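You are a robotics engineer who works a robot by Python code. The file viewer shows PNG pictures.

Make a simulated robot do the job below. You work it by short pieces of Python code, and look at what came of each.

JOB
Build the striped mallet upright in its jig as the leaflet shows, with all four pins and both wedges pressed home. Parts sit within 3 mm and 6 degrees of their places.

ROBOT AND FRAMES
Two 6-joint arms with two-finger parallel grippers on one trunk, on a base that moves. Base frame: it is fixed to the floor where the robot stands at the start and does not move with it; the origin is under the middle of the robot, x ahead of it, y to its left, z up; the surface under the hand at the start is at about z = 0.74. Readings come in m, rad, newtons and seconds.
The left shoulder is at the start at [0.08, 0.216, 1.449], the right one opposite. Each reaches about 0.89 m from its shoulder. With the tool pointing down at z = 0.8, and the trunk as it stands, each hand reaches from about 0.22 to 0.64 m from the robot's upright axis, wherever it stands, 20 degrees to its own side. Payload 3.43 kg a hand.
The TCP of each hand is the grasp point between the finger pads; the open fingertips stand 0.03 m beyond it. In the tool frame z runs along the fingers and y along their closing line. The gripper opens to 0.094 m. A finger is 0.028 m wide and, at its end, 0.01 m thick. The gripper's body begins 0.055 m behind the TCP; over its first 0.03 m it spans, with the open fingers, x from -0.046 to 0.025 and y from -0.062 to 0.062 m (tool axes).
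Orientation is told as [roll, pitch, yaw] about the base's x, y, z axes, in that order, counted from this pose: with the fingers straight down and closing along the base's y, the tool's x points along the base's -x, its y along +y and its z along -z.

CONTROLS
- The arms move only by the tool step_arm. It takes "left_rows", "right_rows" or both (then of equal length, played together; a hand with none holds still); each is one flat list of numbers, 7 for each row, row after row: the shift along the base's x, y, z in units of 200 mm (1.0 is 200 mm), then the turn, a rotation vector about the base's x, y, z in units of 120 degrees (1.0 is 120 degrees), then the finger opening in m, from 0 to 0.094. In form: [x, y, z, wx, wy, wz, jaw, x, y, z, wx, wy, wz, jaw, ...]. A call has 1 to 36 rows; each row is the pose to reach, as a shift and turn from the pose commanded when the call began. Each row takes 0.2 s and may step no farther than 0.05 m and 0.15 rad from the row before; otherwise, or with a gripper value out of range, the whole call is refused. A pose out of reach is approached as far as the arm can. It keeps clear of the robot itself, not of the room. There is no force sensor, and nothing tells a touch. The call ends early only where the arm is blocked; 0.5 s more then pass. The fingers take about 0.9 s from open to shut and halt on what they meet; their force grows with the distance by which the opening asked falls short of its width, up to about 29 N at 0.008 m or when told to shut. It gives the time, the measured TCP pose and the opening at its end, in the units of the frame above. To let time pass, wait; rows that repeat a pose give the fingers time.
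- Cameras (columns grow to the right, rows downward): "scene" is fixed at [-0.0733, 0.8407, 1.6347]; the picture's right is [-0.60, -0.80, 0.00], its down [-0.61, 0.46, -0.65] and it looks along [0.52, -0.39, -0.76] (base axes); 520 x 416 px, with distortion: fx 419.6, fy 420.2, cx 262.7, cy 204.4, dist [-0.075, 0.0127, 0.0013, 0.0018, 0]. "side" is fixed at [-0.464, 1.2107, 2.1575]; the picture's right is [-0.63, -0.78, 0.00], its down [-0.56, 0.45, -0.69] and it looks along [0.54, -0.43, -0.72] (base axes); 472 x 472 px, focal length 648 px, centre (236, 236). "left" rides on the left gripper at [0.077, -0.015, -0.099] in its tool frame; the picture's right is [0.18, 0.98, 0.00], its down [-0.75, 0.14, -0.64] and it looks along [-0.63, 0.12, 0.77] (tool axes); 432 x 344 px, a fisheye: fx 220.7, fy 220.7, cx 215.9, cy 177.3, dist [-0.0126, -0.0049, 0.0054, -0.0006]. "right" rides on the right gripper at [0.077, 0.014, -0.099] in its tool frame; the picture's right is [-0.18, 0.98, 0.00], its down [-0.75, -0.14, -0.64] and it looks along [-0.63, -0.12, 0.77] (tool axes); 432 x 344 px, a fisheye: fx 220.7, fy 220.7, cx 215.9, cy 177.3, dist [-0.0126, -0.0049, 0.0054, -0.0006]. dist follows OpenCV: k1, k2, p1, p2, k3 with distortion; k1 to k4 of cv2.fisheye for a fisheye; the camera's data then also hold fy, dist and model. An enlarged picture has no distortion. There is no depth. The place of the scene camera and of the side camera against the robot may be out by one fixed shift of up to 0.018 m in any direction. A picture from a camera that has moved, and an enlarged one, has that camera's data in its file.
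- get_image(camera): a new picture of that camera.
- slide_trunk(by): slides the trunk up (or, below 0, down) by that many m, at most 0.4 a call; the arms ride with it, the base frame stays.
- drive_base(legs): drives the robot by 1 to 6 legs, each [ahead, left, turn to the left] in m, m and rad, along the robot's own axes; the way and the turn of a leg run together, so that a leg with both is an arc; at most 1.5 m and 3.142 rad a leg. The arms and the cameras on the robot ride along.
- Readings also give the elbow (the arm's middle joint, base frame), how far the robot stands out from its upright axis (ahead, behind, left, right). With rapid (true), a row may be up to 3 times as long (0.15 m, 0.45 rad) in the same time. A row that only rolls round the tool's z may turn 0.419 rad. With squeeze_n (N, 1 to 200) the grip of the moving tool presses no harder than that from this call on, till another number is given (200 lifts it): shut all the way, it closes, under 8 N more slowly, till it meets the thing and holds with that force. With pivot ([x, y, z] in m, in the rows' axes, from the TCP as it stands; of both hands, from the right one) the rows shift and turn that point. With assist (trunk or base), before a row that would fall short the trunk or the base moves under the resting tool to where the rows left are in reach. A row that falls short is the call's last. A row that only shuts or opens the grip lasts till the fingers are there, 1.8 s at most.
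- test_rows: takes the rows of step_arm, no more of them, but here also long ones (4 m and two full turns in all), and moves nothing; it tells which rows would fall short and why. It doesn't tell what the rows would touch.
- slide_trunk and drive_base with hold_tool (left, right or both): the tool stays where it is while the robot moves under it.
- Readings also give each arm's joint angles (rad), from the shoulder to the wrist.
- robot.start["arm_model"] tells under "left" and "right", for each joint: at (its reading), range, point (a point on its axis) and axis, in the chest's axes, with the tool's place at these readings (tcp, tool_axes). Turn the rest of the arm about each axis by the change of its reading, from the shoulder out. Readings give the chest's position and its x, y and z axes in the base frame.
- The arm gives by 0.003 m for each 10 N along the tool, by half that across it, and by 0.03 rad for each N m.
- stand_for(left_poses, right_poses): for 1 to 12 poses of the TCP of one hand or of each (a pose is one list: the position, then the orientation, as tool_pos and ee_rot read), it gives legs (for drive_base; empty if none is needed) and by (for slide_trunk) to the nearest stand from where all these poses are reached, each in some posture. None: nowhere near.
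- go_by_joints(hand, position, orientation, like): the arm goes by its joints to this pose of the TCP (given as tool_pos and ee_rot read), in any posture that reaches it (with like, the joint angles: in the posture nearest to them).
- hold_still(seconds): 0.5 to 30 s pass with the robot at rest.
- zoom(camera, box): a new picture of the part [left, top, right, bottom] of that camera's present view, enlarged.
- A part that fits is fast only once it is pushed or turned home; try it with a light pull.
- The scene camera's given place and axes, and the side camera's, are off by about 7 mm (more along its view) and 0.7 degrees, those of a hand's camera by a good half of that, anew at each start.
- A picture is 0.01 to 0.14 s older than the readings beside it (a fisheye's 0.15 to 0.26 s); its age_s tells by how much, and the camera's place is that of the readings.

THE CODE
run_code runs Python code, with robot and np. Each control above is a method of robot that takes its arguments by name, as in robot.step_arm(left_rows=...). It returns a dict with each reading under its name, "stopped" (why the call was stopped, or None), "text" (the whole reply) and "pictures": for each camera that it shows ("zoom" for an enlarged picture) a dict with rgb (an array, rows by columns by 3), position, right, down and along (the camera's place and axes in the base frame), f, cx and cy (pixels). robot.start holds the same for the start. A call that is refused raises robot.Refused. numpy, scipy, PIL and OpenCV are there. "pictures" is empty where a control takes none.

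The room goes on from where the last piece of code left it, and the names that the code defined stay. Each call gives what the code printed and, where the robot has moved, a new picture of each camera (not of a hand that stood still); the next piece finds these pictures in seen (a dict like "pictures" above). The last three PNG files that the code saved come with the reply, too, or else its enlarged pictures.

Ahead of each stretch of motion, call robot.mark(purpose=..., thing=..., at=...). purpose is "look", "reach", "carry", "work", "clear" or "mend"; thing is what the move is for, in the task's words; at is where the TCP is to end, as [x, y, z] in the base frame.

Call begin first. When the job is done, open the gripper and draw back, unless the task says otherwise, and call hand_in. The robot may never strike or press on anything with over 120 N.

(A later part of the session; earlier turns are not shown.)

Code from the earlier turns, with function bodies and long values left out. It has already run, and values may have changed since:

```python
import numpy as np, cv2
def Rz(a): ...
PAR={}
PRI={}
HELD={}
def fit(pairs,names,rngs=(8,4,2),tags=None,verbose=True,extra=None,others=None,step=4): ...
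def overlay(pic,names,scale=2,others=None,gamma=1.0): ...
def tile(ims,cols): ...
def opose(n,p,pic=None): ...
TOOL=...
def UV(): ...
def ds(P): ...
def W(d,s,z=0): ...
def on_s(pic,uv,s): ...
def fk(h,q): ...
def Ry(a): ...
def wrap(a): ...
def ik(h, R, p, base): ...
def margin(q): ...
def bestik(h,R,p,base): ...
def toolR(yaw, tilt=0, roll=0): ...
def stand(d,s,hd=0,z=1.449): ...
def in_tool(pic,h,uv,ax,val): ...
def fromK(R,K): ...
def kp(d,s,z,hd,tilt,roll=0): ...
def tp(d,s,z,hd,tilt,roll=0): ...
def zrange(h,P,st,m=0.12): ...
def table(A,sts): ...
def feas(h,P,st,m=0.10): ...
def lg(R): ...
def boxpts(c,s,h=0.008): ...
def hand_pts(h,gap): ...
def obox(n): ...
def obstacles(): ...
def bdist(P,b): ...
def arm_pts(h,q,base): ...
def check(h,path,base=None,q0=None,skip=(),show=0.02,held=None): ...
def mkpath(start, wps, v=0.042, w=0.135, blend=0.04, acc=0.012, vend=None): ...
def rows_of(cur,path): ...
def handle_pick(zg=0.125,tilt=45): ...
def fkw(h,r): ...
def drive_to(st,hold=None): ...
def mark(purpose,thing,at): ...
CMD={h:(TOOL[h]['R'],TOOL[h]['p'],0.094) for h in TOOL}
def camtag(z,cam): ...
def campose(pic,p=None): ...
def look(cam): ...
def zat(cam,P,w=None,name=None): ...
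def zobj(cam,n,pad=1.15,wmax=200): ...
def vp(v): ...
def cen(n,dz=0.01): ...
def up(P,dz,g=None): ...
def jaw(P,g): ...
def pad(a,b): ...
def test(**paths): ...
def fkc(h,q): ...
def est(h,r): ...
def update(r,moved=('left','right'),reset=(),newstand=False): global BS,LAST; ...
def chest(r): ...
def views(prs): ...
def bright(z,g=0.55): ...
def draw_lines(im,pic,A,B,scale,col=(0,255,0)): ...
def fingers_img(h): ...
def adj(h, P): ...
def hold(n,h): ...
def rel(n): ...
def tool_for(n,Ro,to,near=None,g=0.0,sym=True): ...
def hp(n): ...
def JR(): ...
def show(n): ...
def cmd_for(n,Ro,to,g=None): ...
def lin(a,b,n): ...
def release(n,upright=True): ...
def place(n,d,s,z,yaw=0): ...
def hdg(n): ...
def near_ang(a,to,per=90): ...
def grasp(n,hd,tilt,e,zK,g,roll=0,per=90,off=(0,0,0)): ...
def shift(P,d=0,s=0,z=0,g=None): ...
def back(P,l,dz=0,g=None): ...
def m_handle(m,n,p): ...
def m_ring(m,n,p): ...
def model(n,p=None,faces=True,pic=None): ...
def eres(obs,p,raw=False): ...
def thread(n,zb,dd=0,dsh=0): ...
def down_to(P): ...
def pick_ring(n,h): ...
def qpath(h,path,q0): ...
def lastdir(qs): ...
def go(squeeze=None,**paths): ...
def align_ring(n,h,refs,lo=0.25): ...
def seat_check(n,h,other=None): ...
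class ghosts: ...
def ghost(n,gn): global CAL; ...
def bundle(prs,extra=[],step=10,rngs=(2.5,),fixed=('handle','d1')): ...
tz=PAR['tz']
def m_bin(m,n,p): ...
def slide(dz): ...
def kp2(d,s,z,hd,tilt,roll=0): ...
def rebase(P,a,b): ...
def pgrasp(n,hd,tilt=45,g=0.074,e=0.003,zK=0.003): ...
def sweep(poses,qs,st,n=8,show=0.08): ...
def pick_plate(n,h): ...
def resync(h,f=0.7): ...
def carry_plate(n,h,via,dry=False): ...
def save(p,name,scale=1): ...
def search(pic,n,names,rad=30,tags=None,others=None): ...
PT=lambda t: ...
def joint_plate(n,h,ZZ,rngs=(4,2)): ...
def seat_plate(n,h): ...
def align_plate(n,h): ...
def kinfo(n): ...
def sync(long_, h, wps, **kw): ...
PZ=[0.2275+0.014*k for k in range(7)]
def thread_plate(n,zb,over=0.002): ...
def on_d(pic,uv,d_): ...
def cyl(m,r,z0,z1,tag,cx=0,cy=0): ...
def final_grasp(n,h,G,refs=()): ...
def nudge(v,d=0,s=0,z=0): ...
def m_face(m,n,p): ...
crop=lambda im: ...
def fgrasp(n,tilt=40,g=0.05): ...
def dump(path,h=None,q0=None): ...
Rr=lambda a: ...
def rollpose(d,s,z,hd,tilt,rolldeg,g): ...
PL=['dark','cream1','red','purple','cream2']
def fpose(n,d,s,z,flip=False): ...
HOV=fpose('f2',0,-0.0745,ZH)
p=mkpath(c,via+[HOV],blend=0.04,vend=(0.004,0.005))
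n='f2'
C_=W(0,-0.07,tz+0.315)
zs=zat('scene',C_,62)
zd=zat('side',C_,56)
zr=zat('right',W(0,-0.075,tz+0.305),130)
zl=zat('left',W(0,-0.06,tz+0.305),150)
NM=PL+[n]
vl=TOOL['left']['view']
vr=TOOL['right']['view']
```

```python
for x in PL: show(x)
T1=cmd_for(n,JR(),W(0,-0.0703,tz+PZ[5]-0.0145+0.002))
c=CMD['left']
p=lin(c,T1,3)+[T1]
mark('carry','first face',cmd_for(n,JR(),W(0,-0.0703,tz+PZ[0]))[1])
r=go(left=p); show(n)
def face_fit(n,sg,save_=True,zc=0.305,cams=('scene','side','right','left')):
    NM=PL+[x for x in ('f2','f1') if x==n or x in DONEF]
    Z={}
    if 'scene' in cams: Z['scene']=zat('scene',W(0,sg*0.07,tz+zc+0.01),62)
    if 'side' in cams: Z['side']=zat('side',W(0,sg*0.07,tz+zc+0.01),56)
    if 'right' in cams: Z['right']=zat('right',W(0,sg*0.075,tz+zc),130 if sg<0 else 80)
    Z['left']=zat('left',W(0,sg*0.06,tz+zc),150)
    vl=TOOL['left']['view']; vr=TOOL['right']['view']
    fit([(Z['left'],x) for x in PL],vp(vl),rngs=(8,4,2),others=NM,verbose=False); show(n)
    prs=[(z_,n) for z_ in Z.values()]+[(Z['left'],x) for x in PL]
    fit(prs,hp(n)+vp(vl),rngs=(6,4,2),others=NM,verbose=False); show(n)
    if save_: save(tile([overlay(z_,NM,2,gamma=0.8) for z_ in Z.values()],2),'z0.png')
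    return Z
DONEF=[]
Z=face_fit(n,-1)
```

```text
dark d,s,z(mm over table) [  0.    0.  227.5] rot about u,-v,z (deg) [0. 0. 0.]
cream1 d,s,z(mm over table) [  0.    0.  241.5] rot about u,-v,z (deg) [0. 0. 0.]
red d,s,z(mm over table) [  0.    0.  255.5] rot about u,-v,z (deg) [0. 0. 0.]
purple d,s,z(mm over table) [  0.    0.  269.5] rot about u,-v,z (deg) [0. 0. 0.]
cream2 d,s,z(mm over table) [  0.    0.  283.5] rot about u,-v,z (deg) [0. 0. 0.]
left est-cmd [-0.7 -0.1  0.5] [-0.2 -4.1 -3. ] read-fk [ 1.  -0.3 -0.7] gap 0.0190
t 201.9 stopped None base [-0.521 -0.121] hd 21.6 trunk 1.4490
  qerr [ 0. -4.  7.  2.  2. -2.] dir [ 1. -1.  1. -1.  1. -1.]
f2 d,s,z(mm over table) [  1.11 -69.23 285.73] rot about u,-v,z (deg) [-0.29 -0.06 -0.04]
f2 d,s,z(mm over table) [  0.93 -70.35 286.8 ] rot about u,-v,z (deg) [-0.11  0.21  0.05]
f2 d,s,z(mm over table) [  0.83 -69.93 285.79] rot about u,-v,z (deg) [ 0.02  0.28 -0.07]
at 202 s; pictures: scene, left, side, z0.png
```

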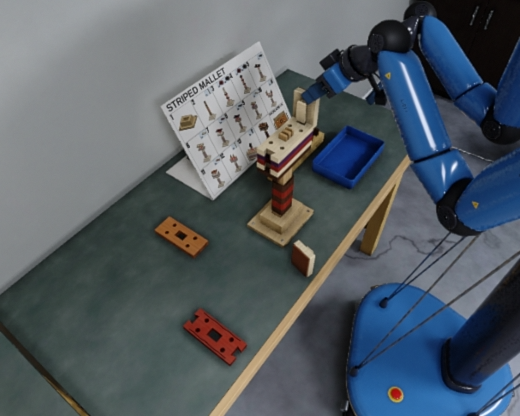

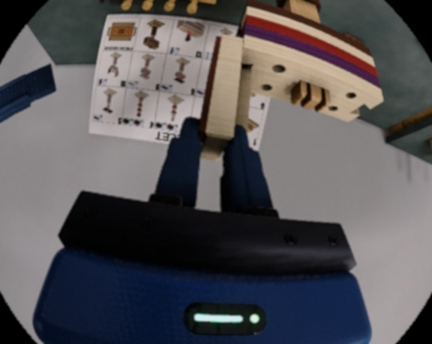

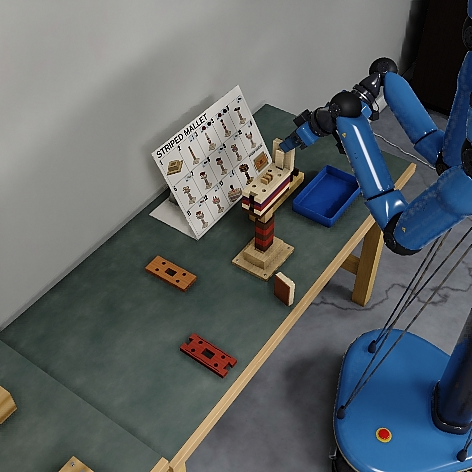

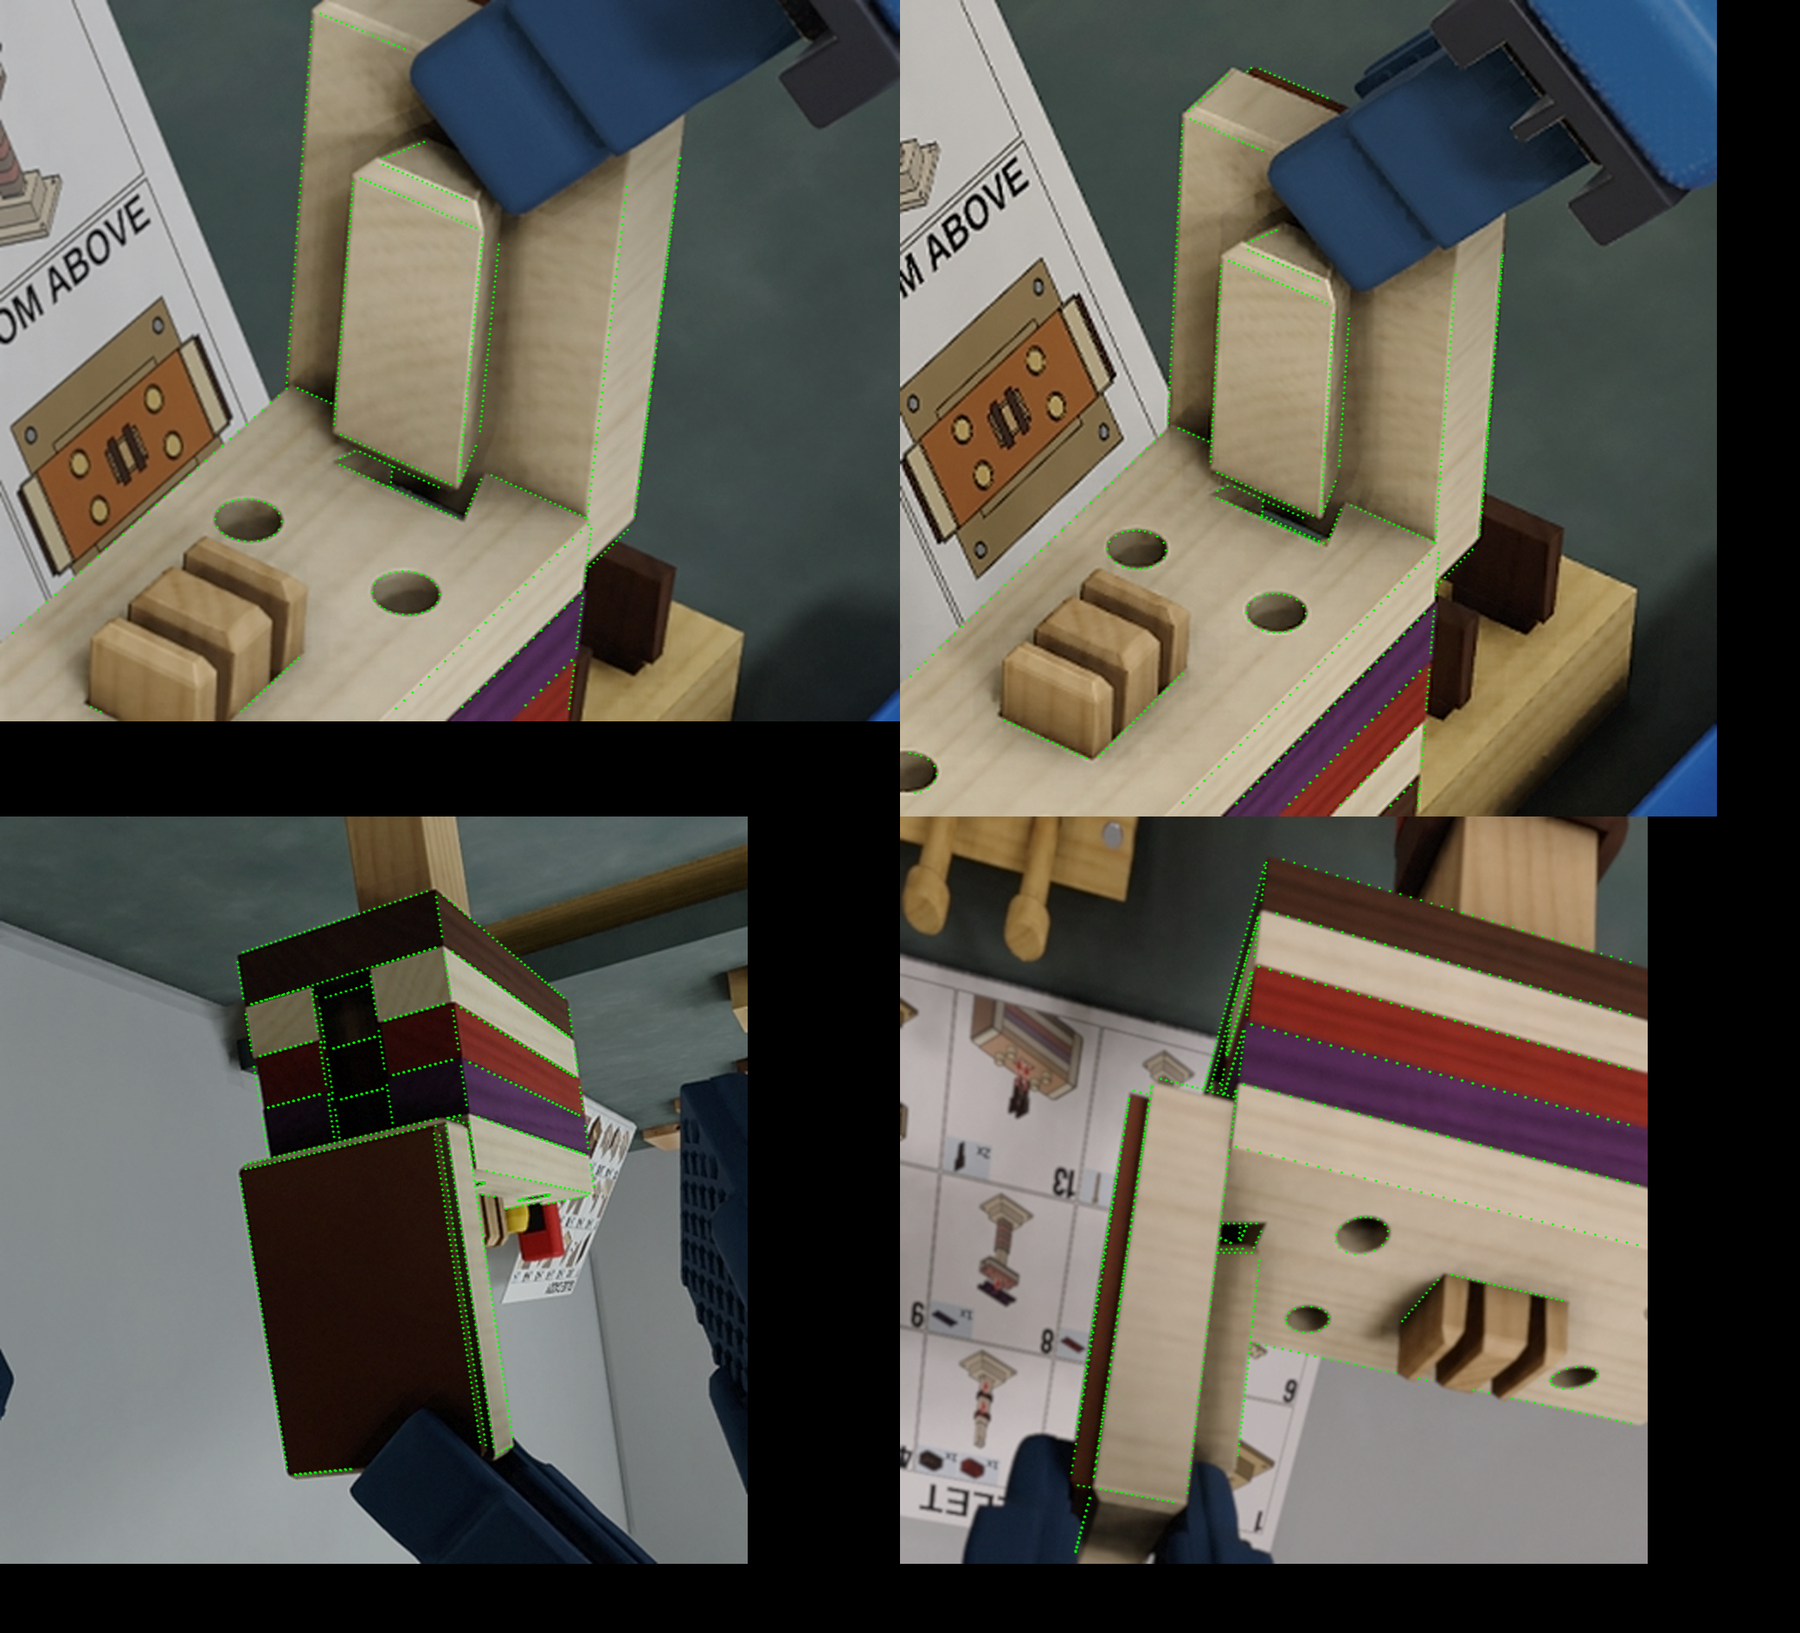

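```python
ZE=PZ[5]-0.0145
at=lambda z_,dd=0,s_=-0.0703: cmd_for(n,JR(),W(dd,s_,tz+z_))
p=[at(ZE+0.002),at(ZE+0.0005),at(ZE-0.0015),at(ZE-0.004),at(ZE-0.007)]
r=go(left=p); show(n)
Z=face_fit(n,-1)
```

```text
left est-cmd [-0.6  0.7  0.2] [-5.2 -5.7 -3.3] read-fk [ 0.3  0.8 -1.3] gap 0.0190
t 203.2 stopped None base [-0.521 -0.121] hd 21.6 trunk 1.4490
  qerr [ 3. -5.  7.  7.  5. -1.] dir [-1. -1. -1. -1.  1.  1.]
f2 d,s,z(mm over table) [  0.31 -69.28 274.84] rot about u,-v,z (deg) [-0.19 -0.13  0.07]
f2 d,s,z(mm over table) [ -0.76 -70.92 277.  ] rot about u,-v,z (deg) [-0.09  0.01  0.1 ]
f2 d,s,z(mm over table) [ -0.27 -70.83 277.06] rot about u,-v,z (deg) [-0.26  0.25 -0.  ]
at 203 s; pictures: scene, left, side, z0.png
```

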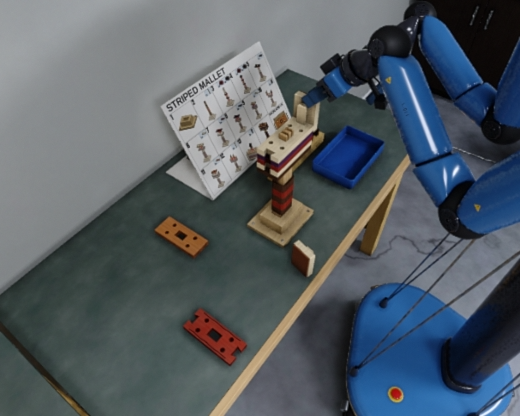

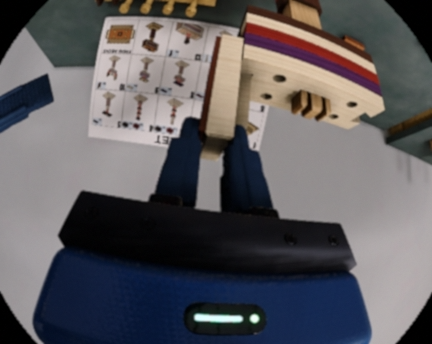

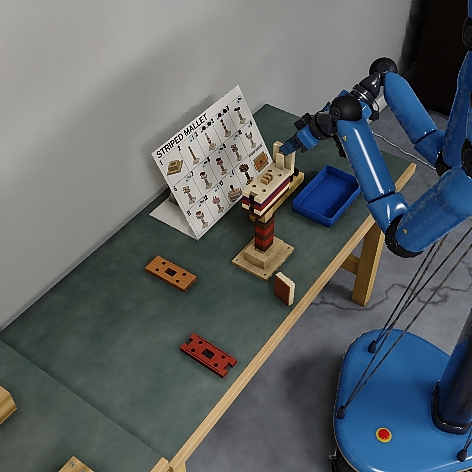

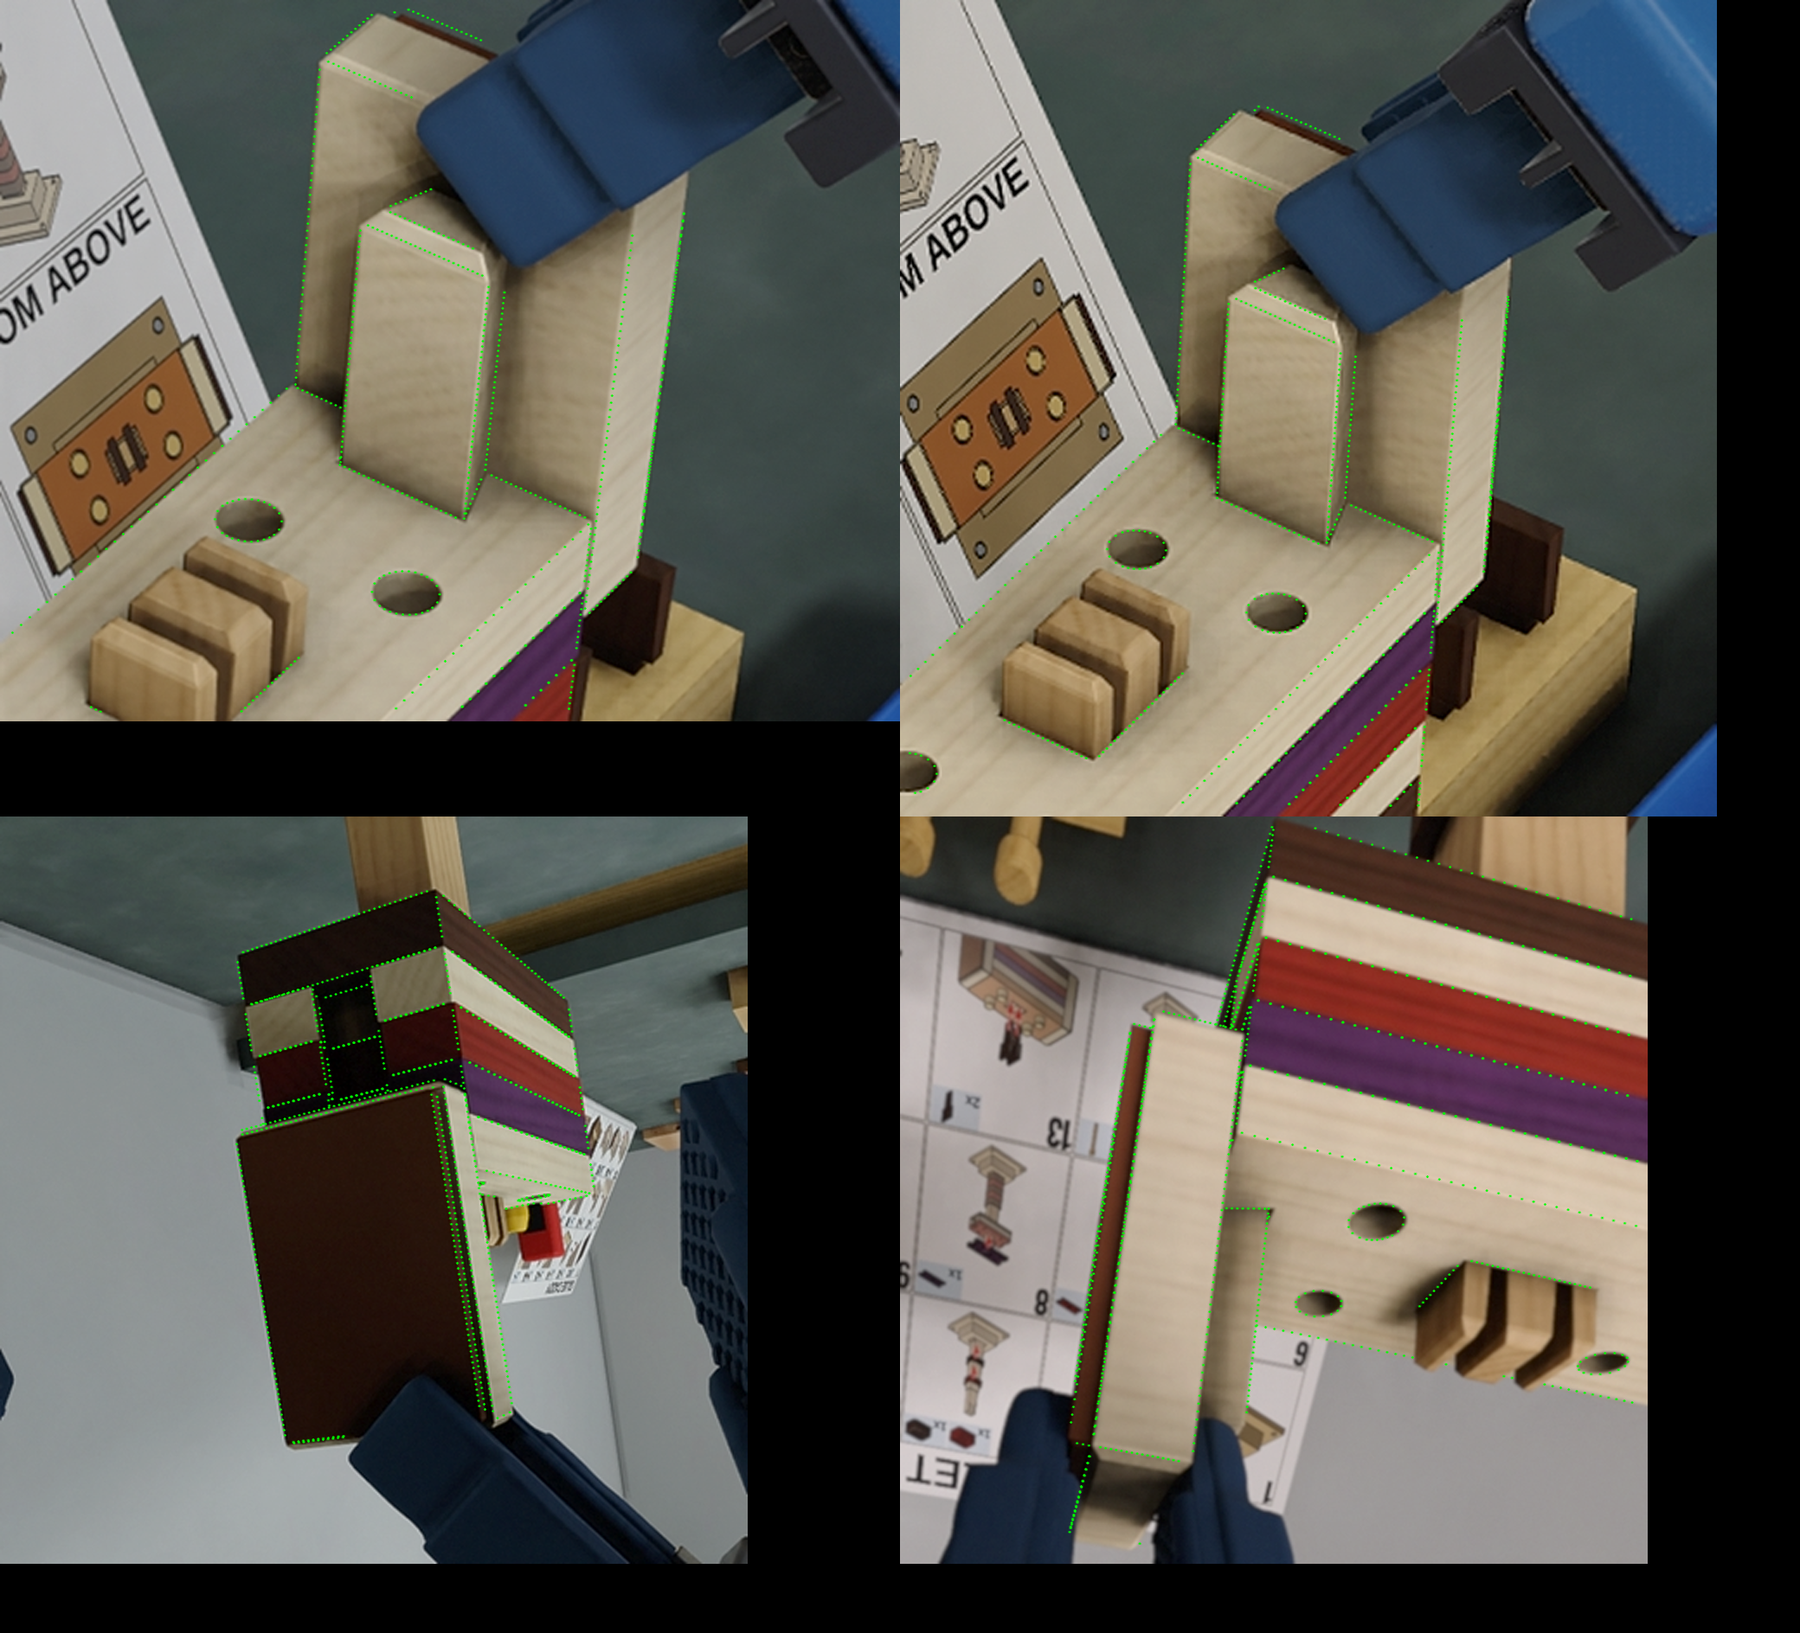

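```python
z0=opose(n,PAR)[1][2]-tz
at=lambda z_,dd=0,s_=-0.0705: cmd_for(n,JR(),W(dd,s_,tz+z_))
zs_=[z0-0.004,z0-0.011,z0-0.019,z0-0.027,z0-0.035,z0-0.042,PZ[0]+0.003,PZ[0]+0.0005]
p=[at(z_) for z_ in zs_]
r=go(left=p); show(n)
Z=face_fit(n,-1,zc=0.275)
```

```text
left est-cmd [-0.5 -0.5  2.1] [-0.7 -5.9 -2.5] read-fk [-0.5 -1.5 -0.6] gap 0.0190
t 205.1 stopped None base [-0.521 -0.121] hd 21.6 trunk 1.4490
  qerr [ 0. -2.  8.  2.  0. -3.] dir [-0. -1. -1. -1.  1.  1.]
f2 d,s,z(mm over table) [  0.91 -69.74 227.87] rot about u,-v,z (deg) [-0.21 -0.53  0.13]
f2 d,s,z(mm over table) [ -0.02 -69.9  229.36] rot about u,-v,z (deg) [-0.07 -0.28  0.24]
f2 d,s,z(mm over table) [  0.33 -71.08 229.18] rot about u,-v,z (deg) [-0.06 -0.35  0.18]
at 205 s; pictures: scene, left, side, z0.png
```

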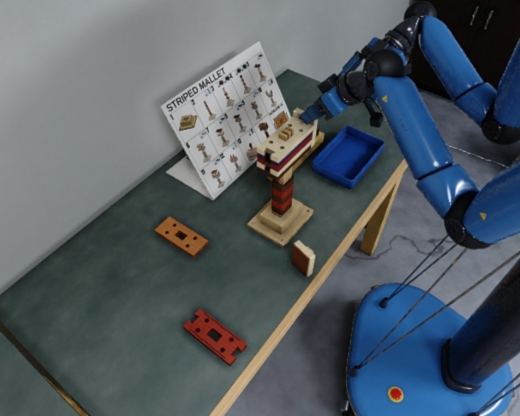

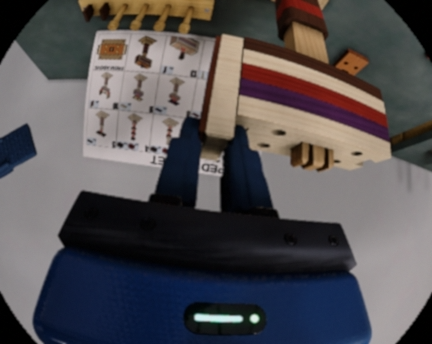

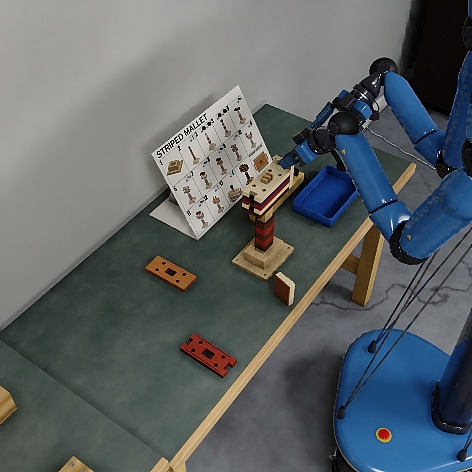

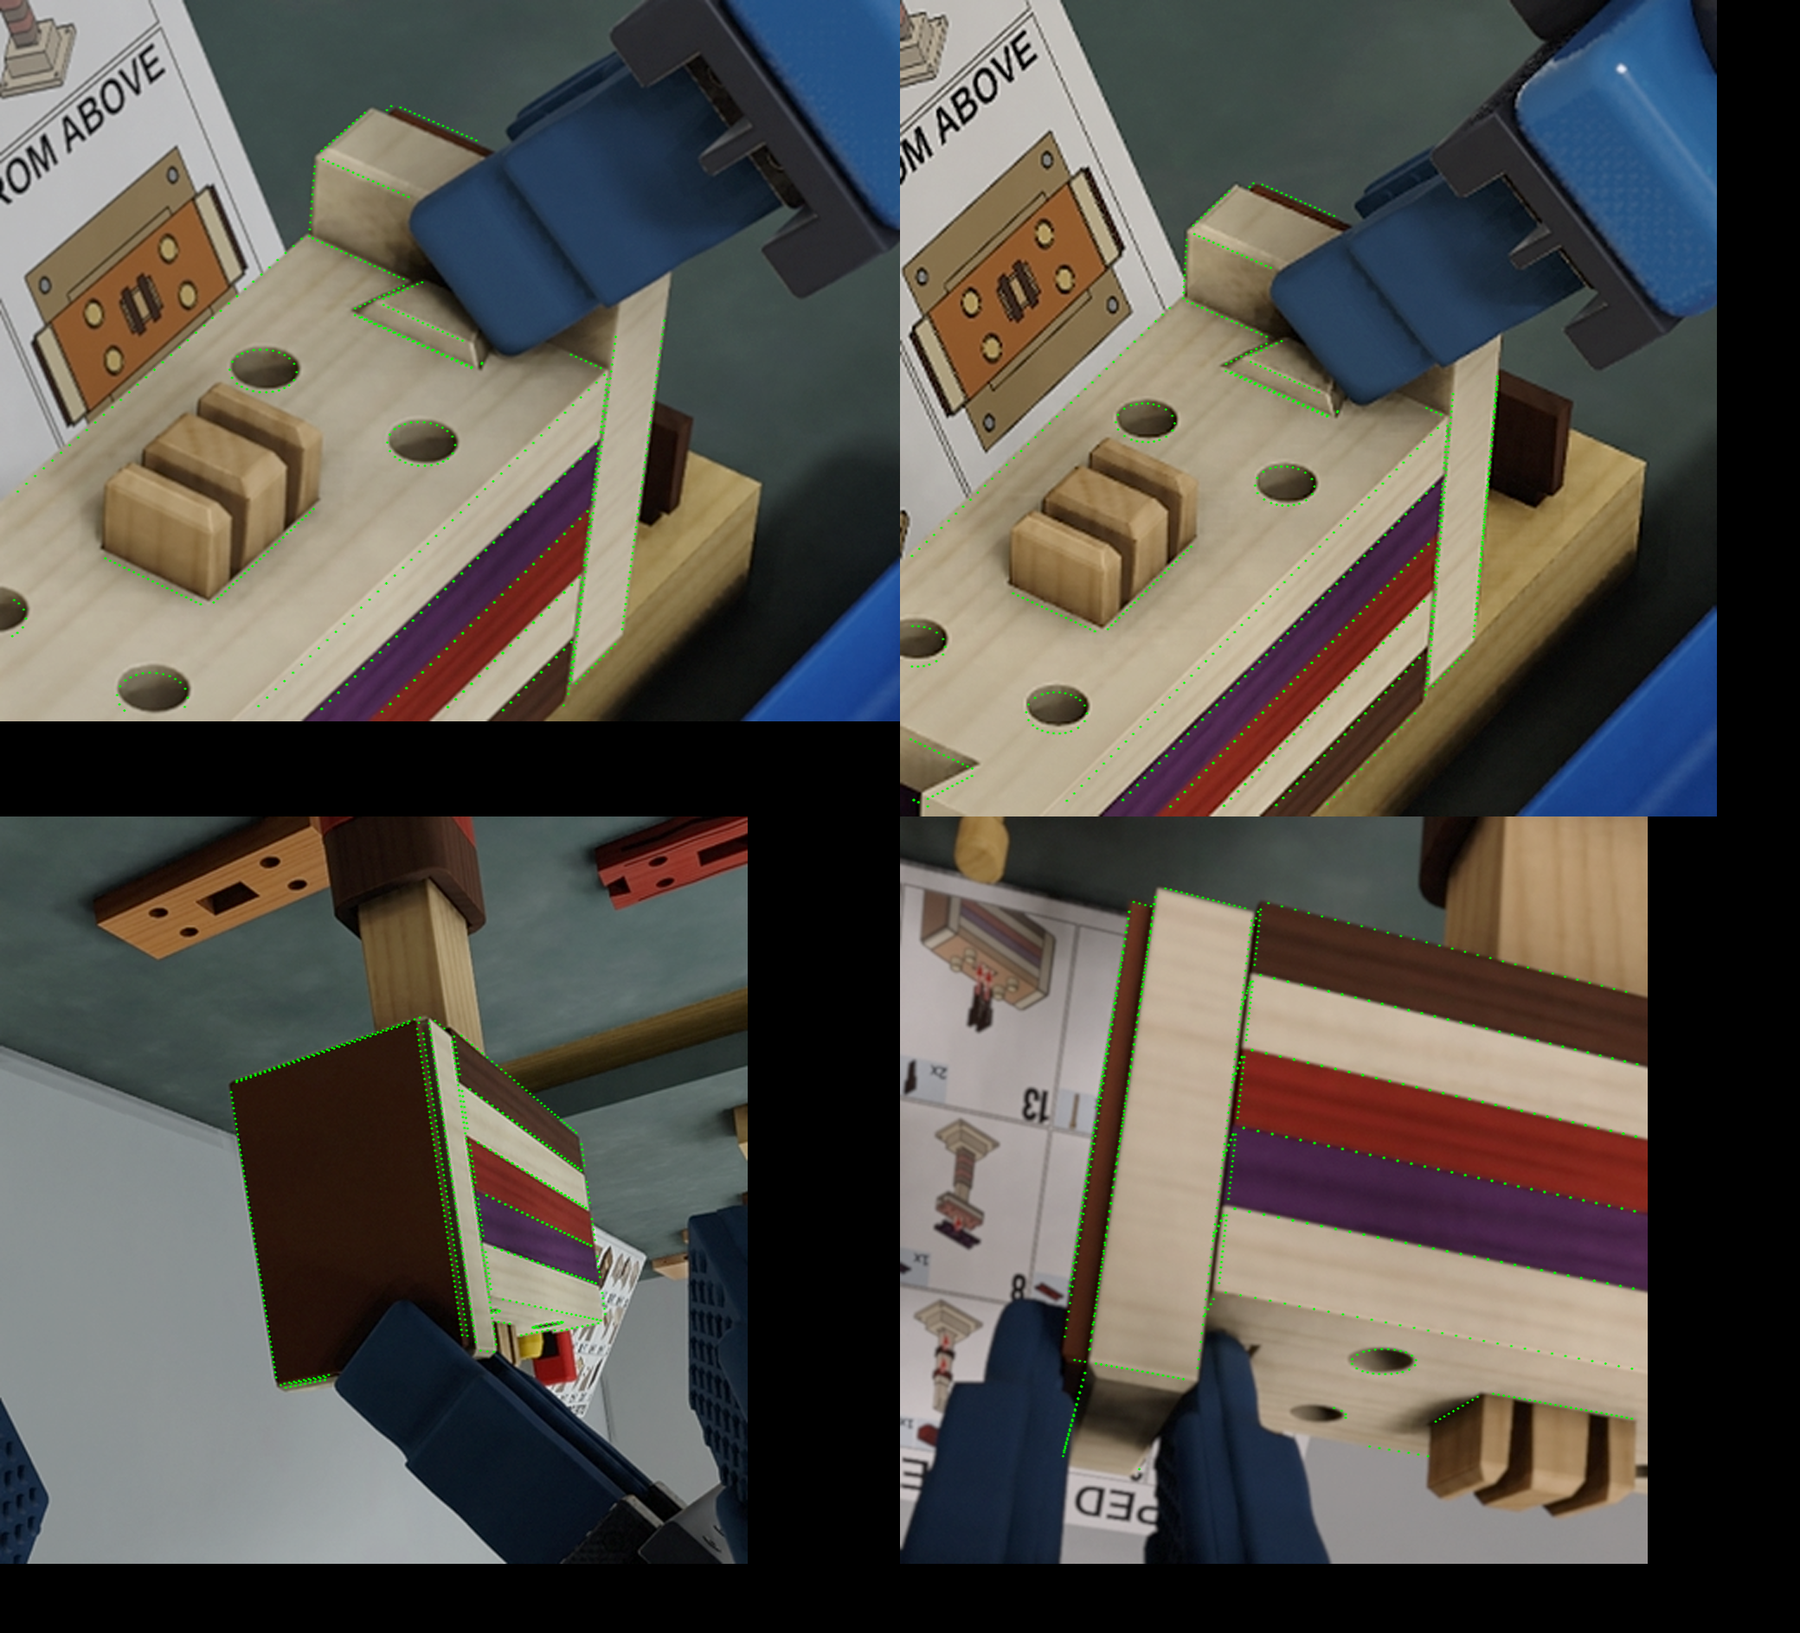

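```python
def fgrasp(n,tilt=40,g=0.05,dep=0.0135):
    hd=near_ang(hdg(n)+90,0,180); R=toolR(hd,tilt); f=Rz(PAR['jig.yaw']-np.pi/2+np.radians(hd))[:,0]
    Ro,t=opose(n,PAR); K=t+Ro@[-0.010,0,0.084-dep]-0.014*f; return (R,fromK(R,K),g)
c=CMD['left']; o=up(c,0.0025,0.05)
G=fgrasp('f1'); HV=up(G,0.03)
w1_=shift(o,d=-0.012,z=0.022); w2_=shift(o,d=-0.075,s=0.03,z=0.025)
p=mkpath(o,[w1_,w2_,up(G,0.085),HV],blend=0.04); dump(p,'left')
HELD_=dict(HELD); HELD.clear(); place('f2',0,-0.0705,PZ[0]); show('f2')
check('left',p,show=0.04); check('left',[G],show=0.04)
```

```text
0 [-0.026 -0.081  1.079] hd 0 tilt 40 xz -0.64 0.05 [-0.85  0.24  0.    1.86 -0.3  -1.47  0.41] 0.53
1 [-0.044 -0.075  1.091] hd 0 tilt 40 xz -0.64 0.05 [-0.86  0.21  0.    1.95 -0.31 -1.53  0.4 ] 0.48
2 [-0.075 -0.061  1.093] hd 0 tilt 40 xz -0.64 0.05 [-0.86  0.13  0.    2.07 -0.31 -1.57  0.39] 0.44
3 [-0.101 -0.037  1.08 ] hd -1 tilt 40 xz -0.64 0.05 [-0.83  0.02  0.    2.15 -0.28 -1.53  0.35] 0.41
4 [-0.111 -0.011  1.052] hd -3 tilt 40 xz -0.64 0.05 [-0.75 -0.07  0.    2.16 -0.2  -1.42  0.27] 0.41
5 [-0.121  0.015  1.024] hd -6 tilt 40 xz -0.64 0.05 [-0.66 -0.15  0.    2.14 -0.12 -1.31  0.17] 0.42
6 [-0.13   0.041  0.996] hd -8 tilt 40 xz -0.64 0.05 [-0.55 -0.22  0.    2.11 -0.02 -1.2   0.03] 0.45
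7 [-0.14   0.068  0.967] hd -11 tilt 40 xz -0.64 0.05 [-0.44 -0.27  0.    2.06  0.09 -1.1  -0.14] 0.5
8 [-0.149  0.094  0.939] hd -13 tilt 40 xz -0.64 0.05 [-0.31 -0.3   0.    2.    0.22 -1.04 -0.34] 0.57
9 [-0.153  0.104  0.907] hd -14 tilt 40 xz -0.64 0.05 [-0.26 -0.3   0.    1.9   0.28 -0.95 -0.45] 0.67
10 [-0.153  0.104  0.884] hd -14 tilt 40 xz -0.64 0.05 [-0.26 -0.29  0.    1.82  0.3  -0.89 -0.48] 0.74
11 [-0.153  0.104  0.874] hd -14 tilt 40 xz -0.64 0.05 [-0.26 -0.29  0.    1.78  0.31 -0.86 -0.49] 0.78
f2 d,s,z(mm over table) [  0.  -70.5 227.5] rot about u,-v,z (deg) [0. 0. 0.]
left rows 12 unreach [] margin 0.41  dq 0.20 | f2:tip 3@0, cream2:tip 8@0, f1:tip 18@11, purple:tip 22@0, handle2:tip 30@0, red:tip 36@0
left rows 1 unreach [] margin 0.88  dq 0.94 | f1:tip 3@0
at 205 s; pictures: none, as the robot has not moved
```

```python
DONEF=['f2']
mark('clear','first face',o[1])
r=go(left=[o])
mark('reach','second face',HV[1])
r=go(left=p+[p[-1]])
zs=zat('scene',W(0,-0.03,tz+0.28),75); zd=zat('side',W(0,-0.03,tz+0.28),70); zr=zat('right',W(0,-0.07,tz+0.27),110); zl=zobj('left','f1')
save(tile([overlay(z_,PL+['f2'],2,gamma=0.8) for z_ in (zs,zd,zr)]+[overlay(zl,['f1'],2,gamma=0.8)],2),'z0.png')
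```

```text
left est-cmd [0.2 0.5 0.6] [-0.9 -5.  -2.9] read-fk [ 0.7  0.7 -0.8] gap 0.0503
t 205.9 stopped None base [-0.521 -0.121] hd 21.6 trunk 1.4490
  qerr [ 1. -2.  4.  2.  4. -2.] dir [-0.   0.6  1.   0.1 -1.  -0.5]
left est-cmd [ 0.7  0.5 -0.6] [-4.   1.7 -4. ] read-fk [ 1.   0.1 -0.6] gap 0.0503
t 208.9 stopped None base [-0.521 -0.121] hd 21.6 trunk 1.4490
  qerr [  5.   3.  -3.  10.  -6. -11.] dir [ 1.  1. -1.  1.  1. -1.]
at 209 s; pictures: scene, left, side, z0.png
```

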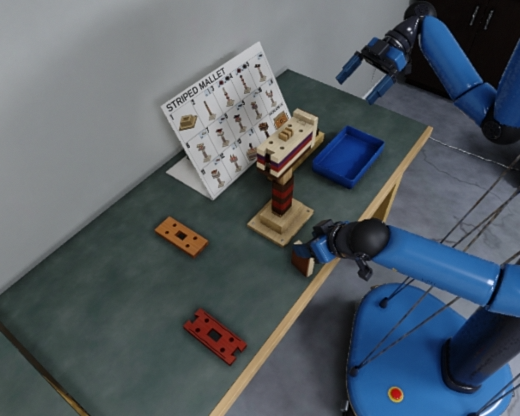

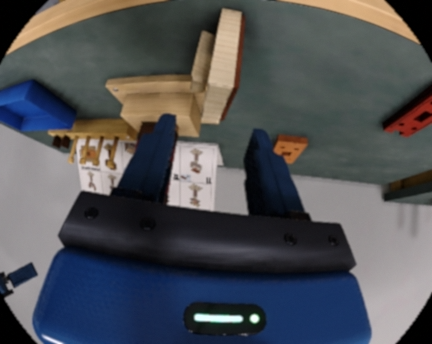

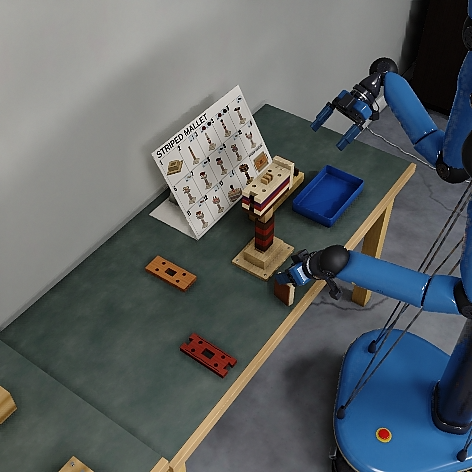

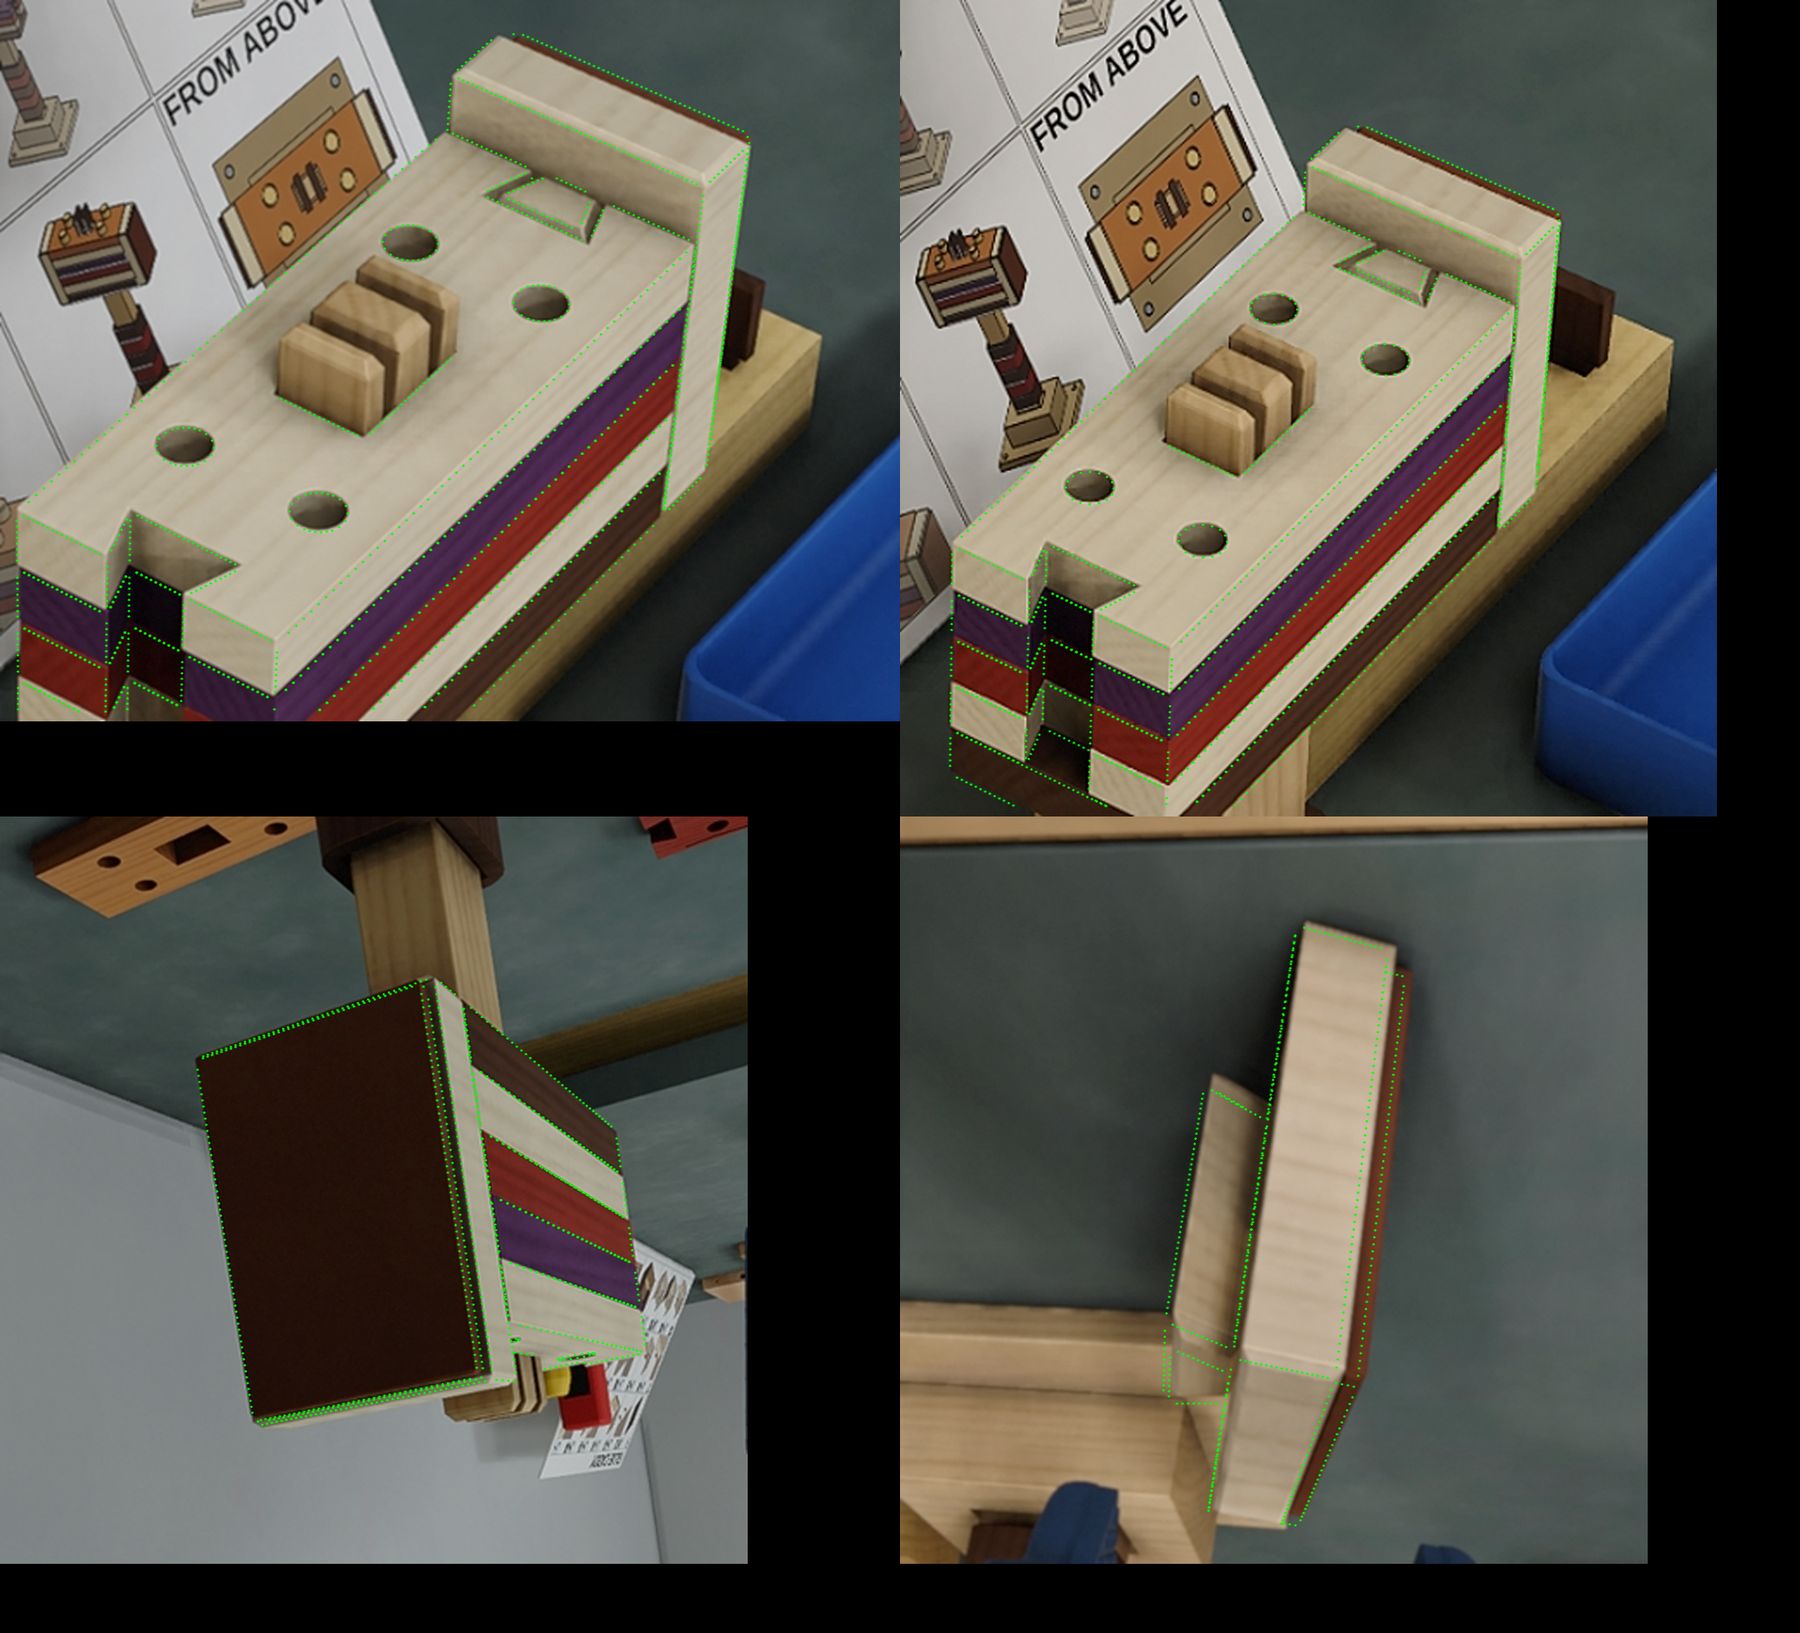

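```python
ghost('f1','f1t')
G=fgrasp('f1')
G2,pg,rf=final_grasp('f1','left',G)
print(np.round(ds(G[1]),4),np.round(ds(G2[1]),4),len(pg))
err_=G[1]-G2[1]
assert np.linalg.norm(err_)<0.004
mark('reach','second face',G2[1])
r=go(left=pg+[jaw(G2,0.0)])
n='f1';h='left'
zl=zobj('left',n,1.1); zs=zobj('scene',n,1.6); zd=zobj('side',n,1.6)
fit([(zl,n)],vp(TOOL[h]['view']),rngs=(10,6,3,2))
hold(n,h)
for i in range(3): PRI[n+'.ht%d'%i]=(0,0.001); PRI[n+'.hr%d'%i]=(0,0.01)
fit([(zl,n),(zs,n),(zd,n)],hp(n),rngs=(4,2)); show(n)
Rr_,tr_=rel(n); print('K',np.round(Rr_.T@(np.array([0.014,0,0.03])-tr_)*1000,1))
save(tile([overlay(zl,[n],2,gamma=0.7),overlay(zs,[n],2,gamma=0.7),overlay(zd,[n],2,gamma=0.7)],3),'z0.png')
```

```text
left78.t0=0.93(0.13) left78.t1=-1.08(0.04) left78.t2=1.49(0.09) left78.r0=-1.62(0.40) left78.r1=0.73(0.77) left78.r2=0.99(0.70)
left/f1 441/450 med 0.39
err [ 1.7 -0.6  0.9]
left rows 3 unreach [] margin 0.82  dq 0.05 | f1:tip 2@2
[-0.1531  0.1038  0.8437] [-0.1546  0.1048  0.8428] 3
left est-cmd [0.1 0.1 0.2] [-3.2  1.  -4.5] read-fk [ 0.2  0.5 -1.2] gap 0.0190
t 210.8 stopped None base [-0.521 -0.121] hd 21.6 trunk 1.4490
  qerr [  4.   1.   1.   8.  -7. -10.] dir [ 1.  1. -1.  1.  1. -1.]
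left79.t0=0.20(0.12) left79.t1=-0.74(0.03) left79.t2=-0.38(0.12) left79.r0=-7.32(0.46) left79.r1=-0.55(0.95) left79.r2=-0.79(0.80)
left/f1 314/336 med 0.27
f1.ht0=-0.09(0.03) f1.ht1=-0.35(0.05) f1.ht2=0.58(0.05) f1.hr0=-1.13(1.21) f1.hr1=3.55(0.41) f1.hr2=-1.67(0.84)
left/f1 324/335 med 0.24; scene/f1 132/134 med 0.17; side/f1 141/142 med 0.23
f1 d,s,z(mm over table) [-134.08   88.67    0.58] rot about u,-v,z (deg) [  0.04  -0.21 -14.5 ]
K [ -9.7 -15.1  68.8]
at 211 s; pictures: scene, left, side, z0.png
```

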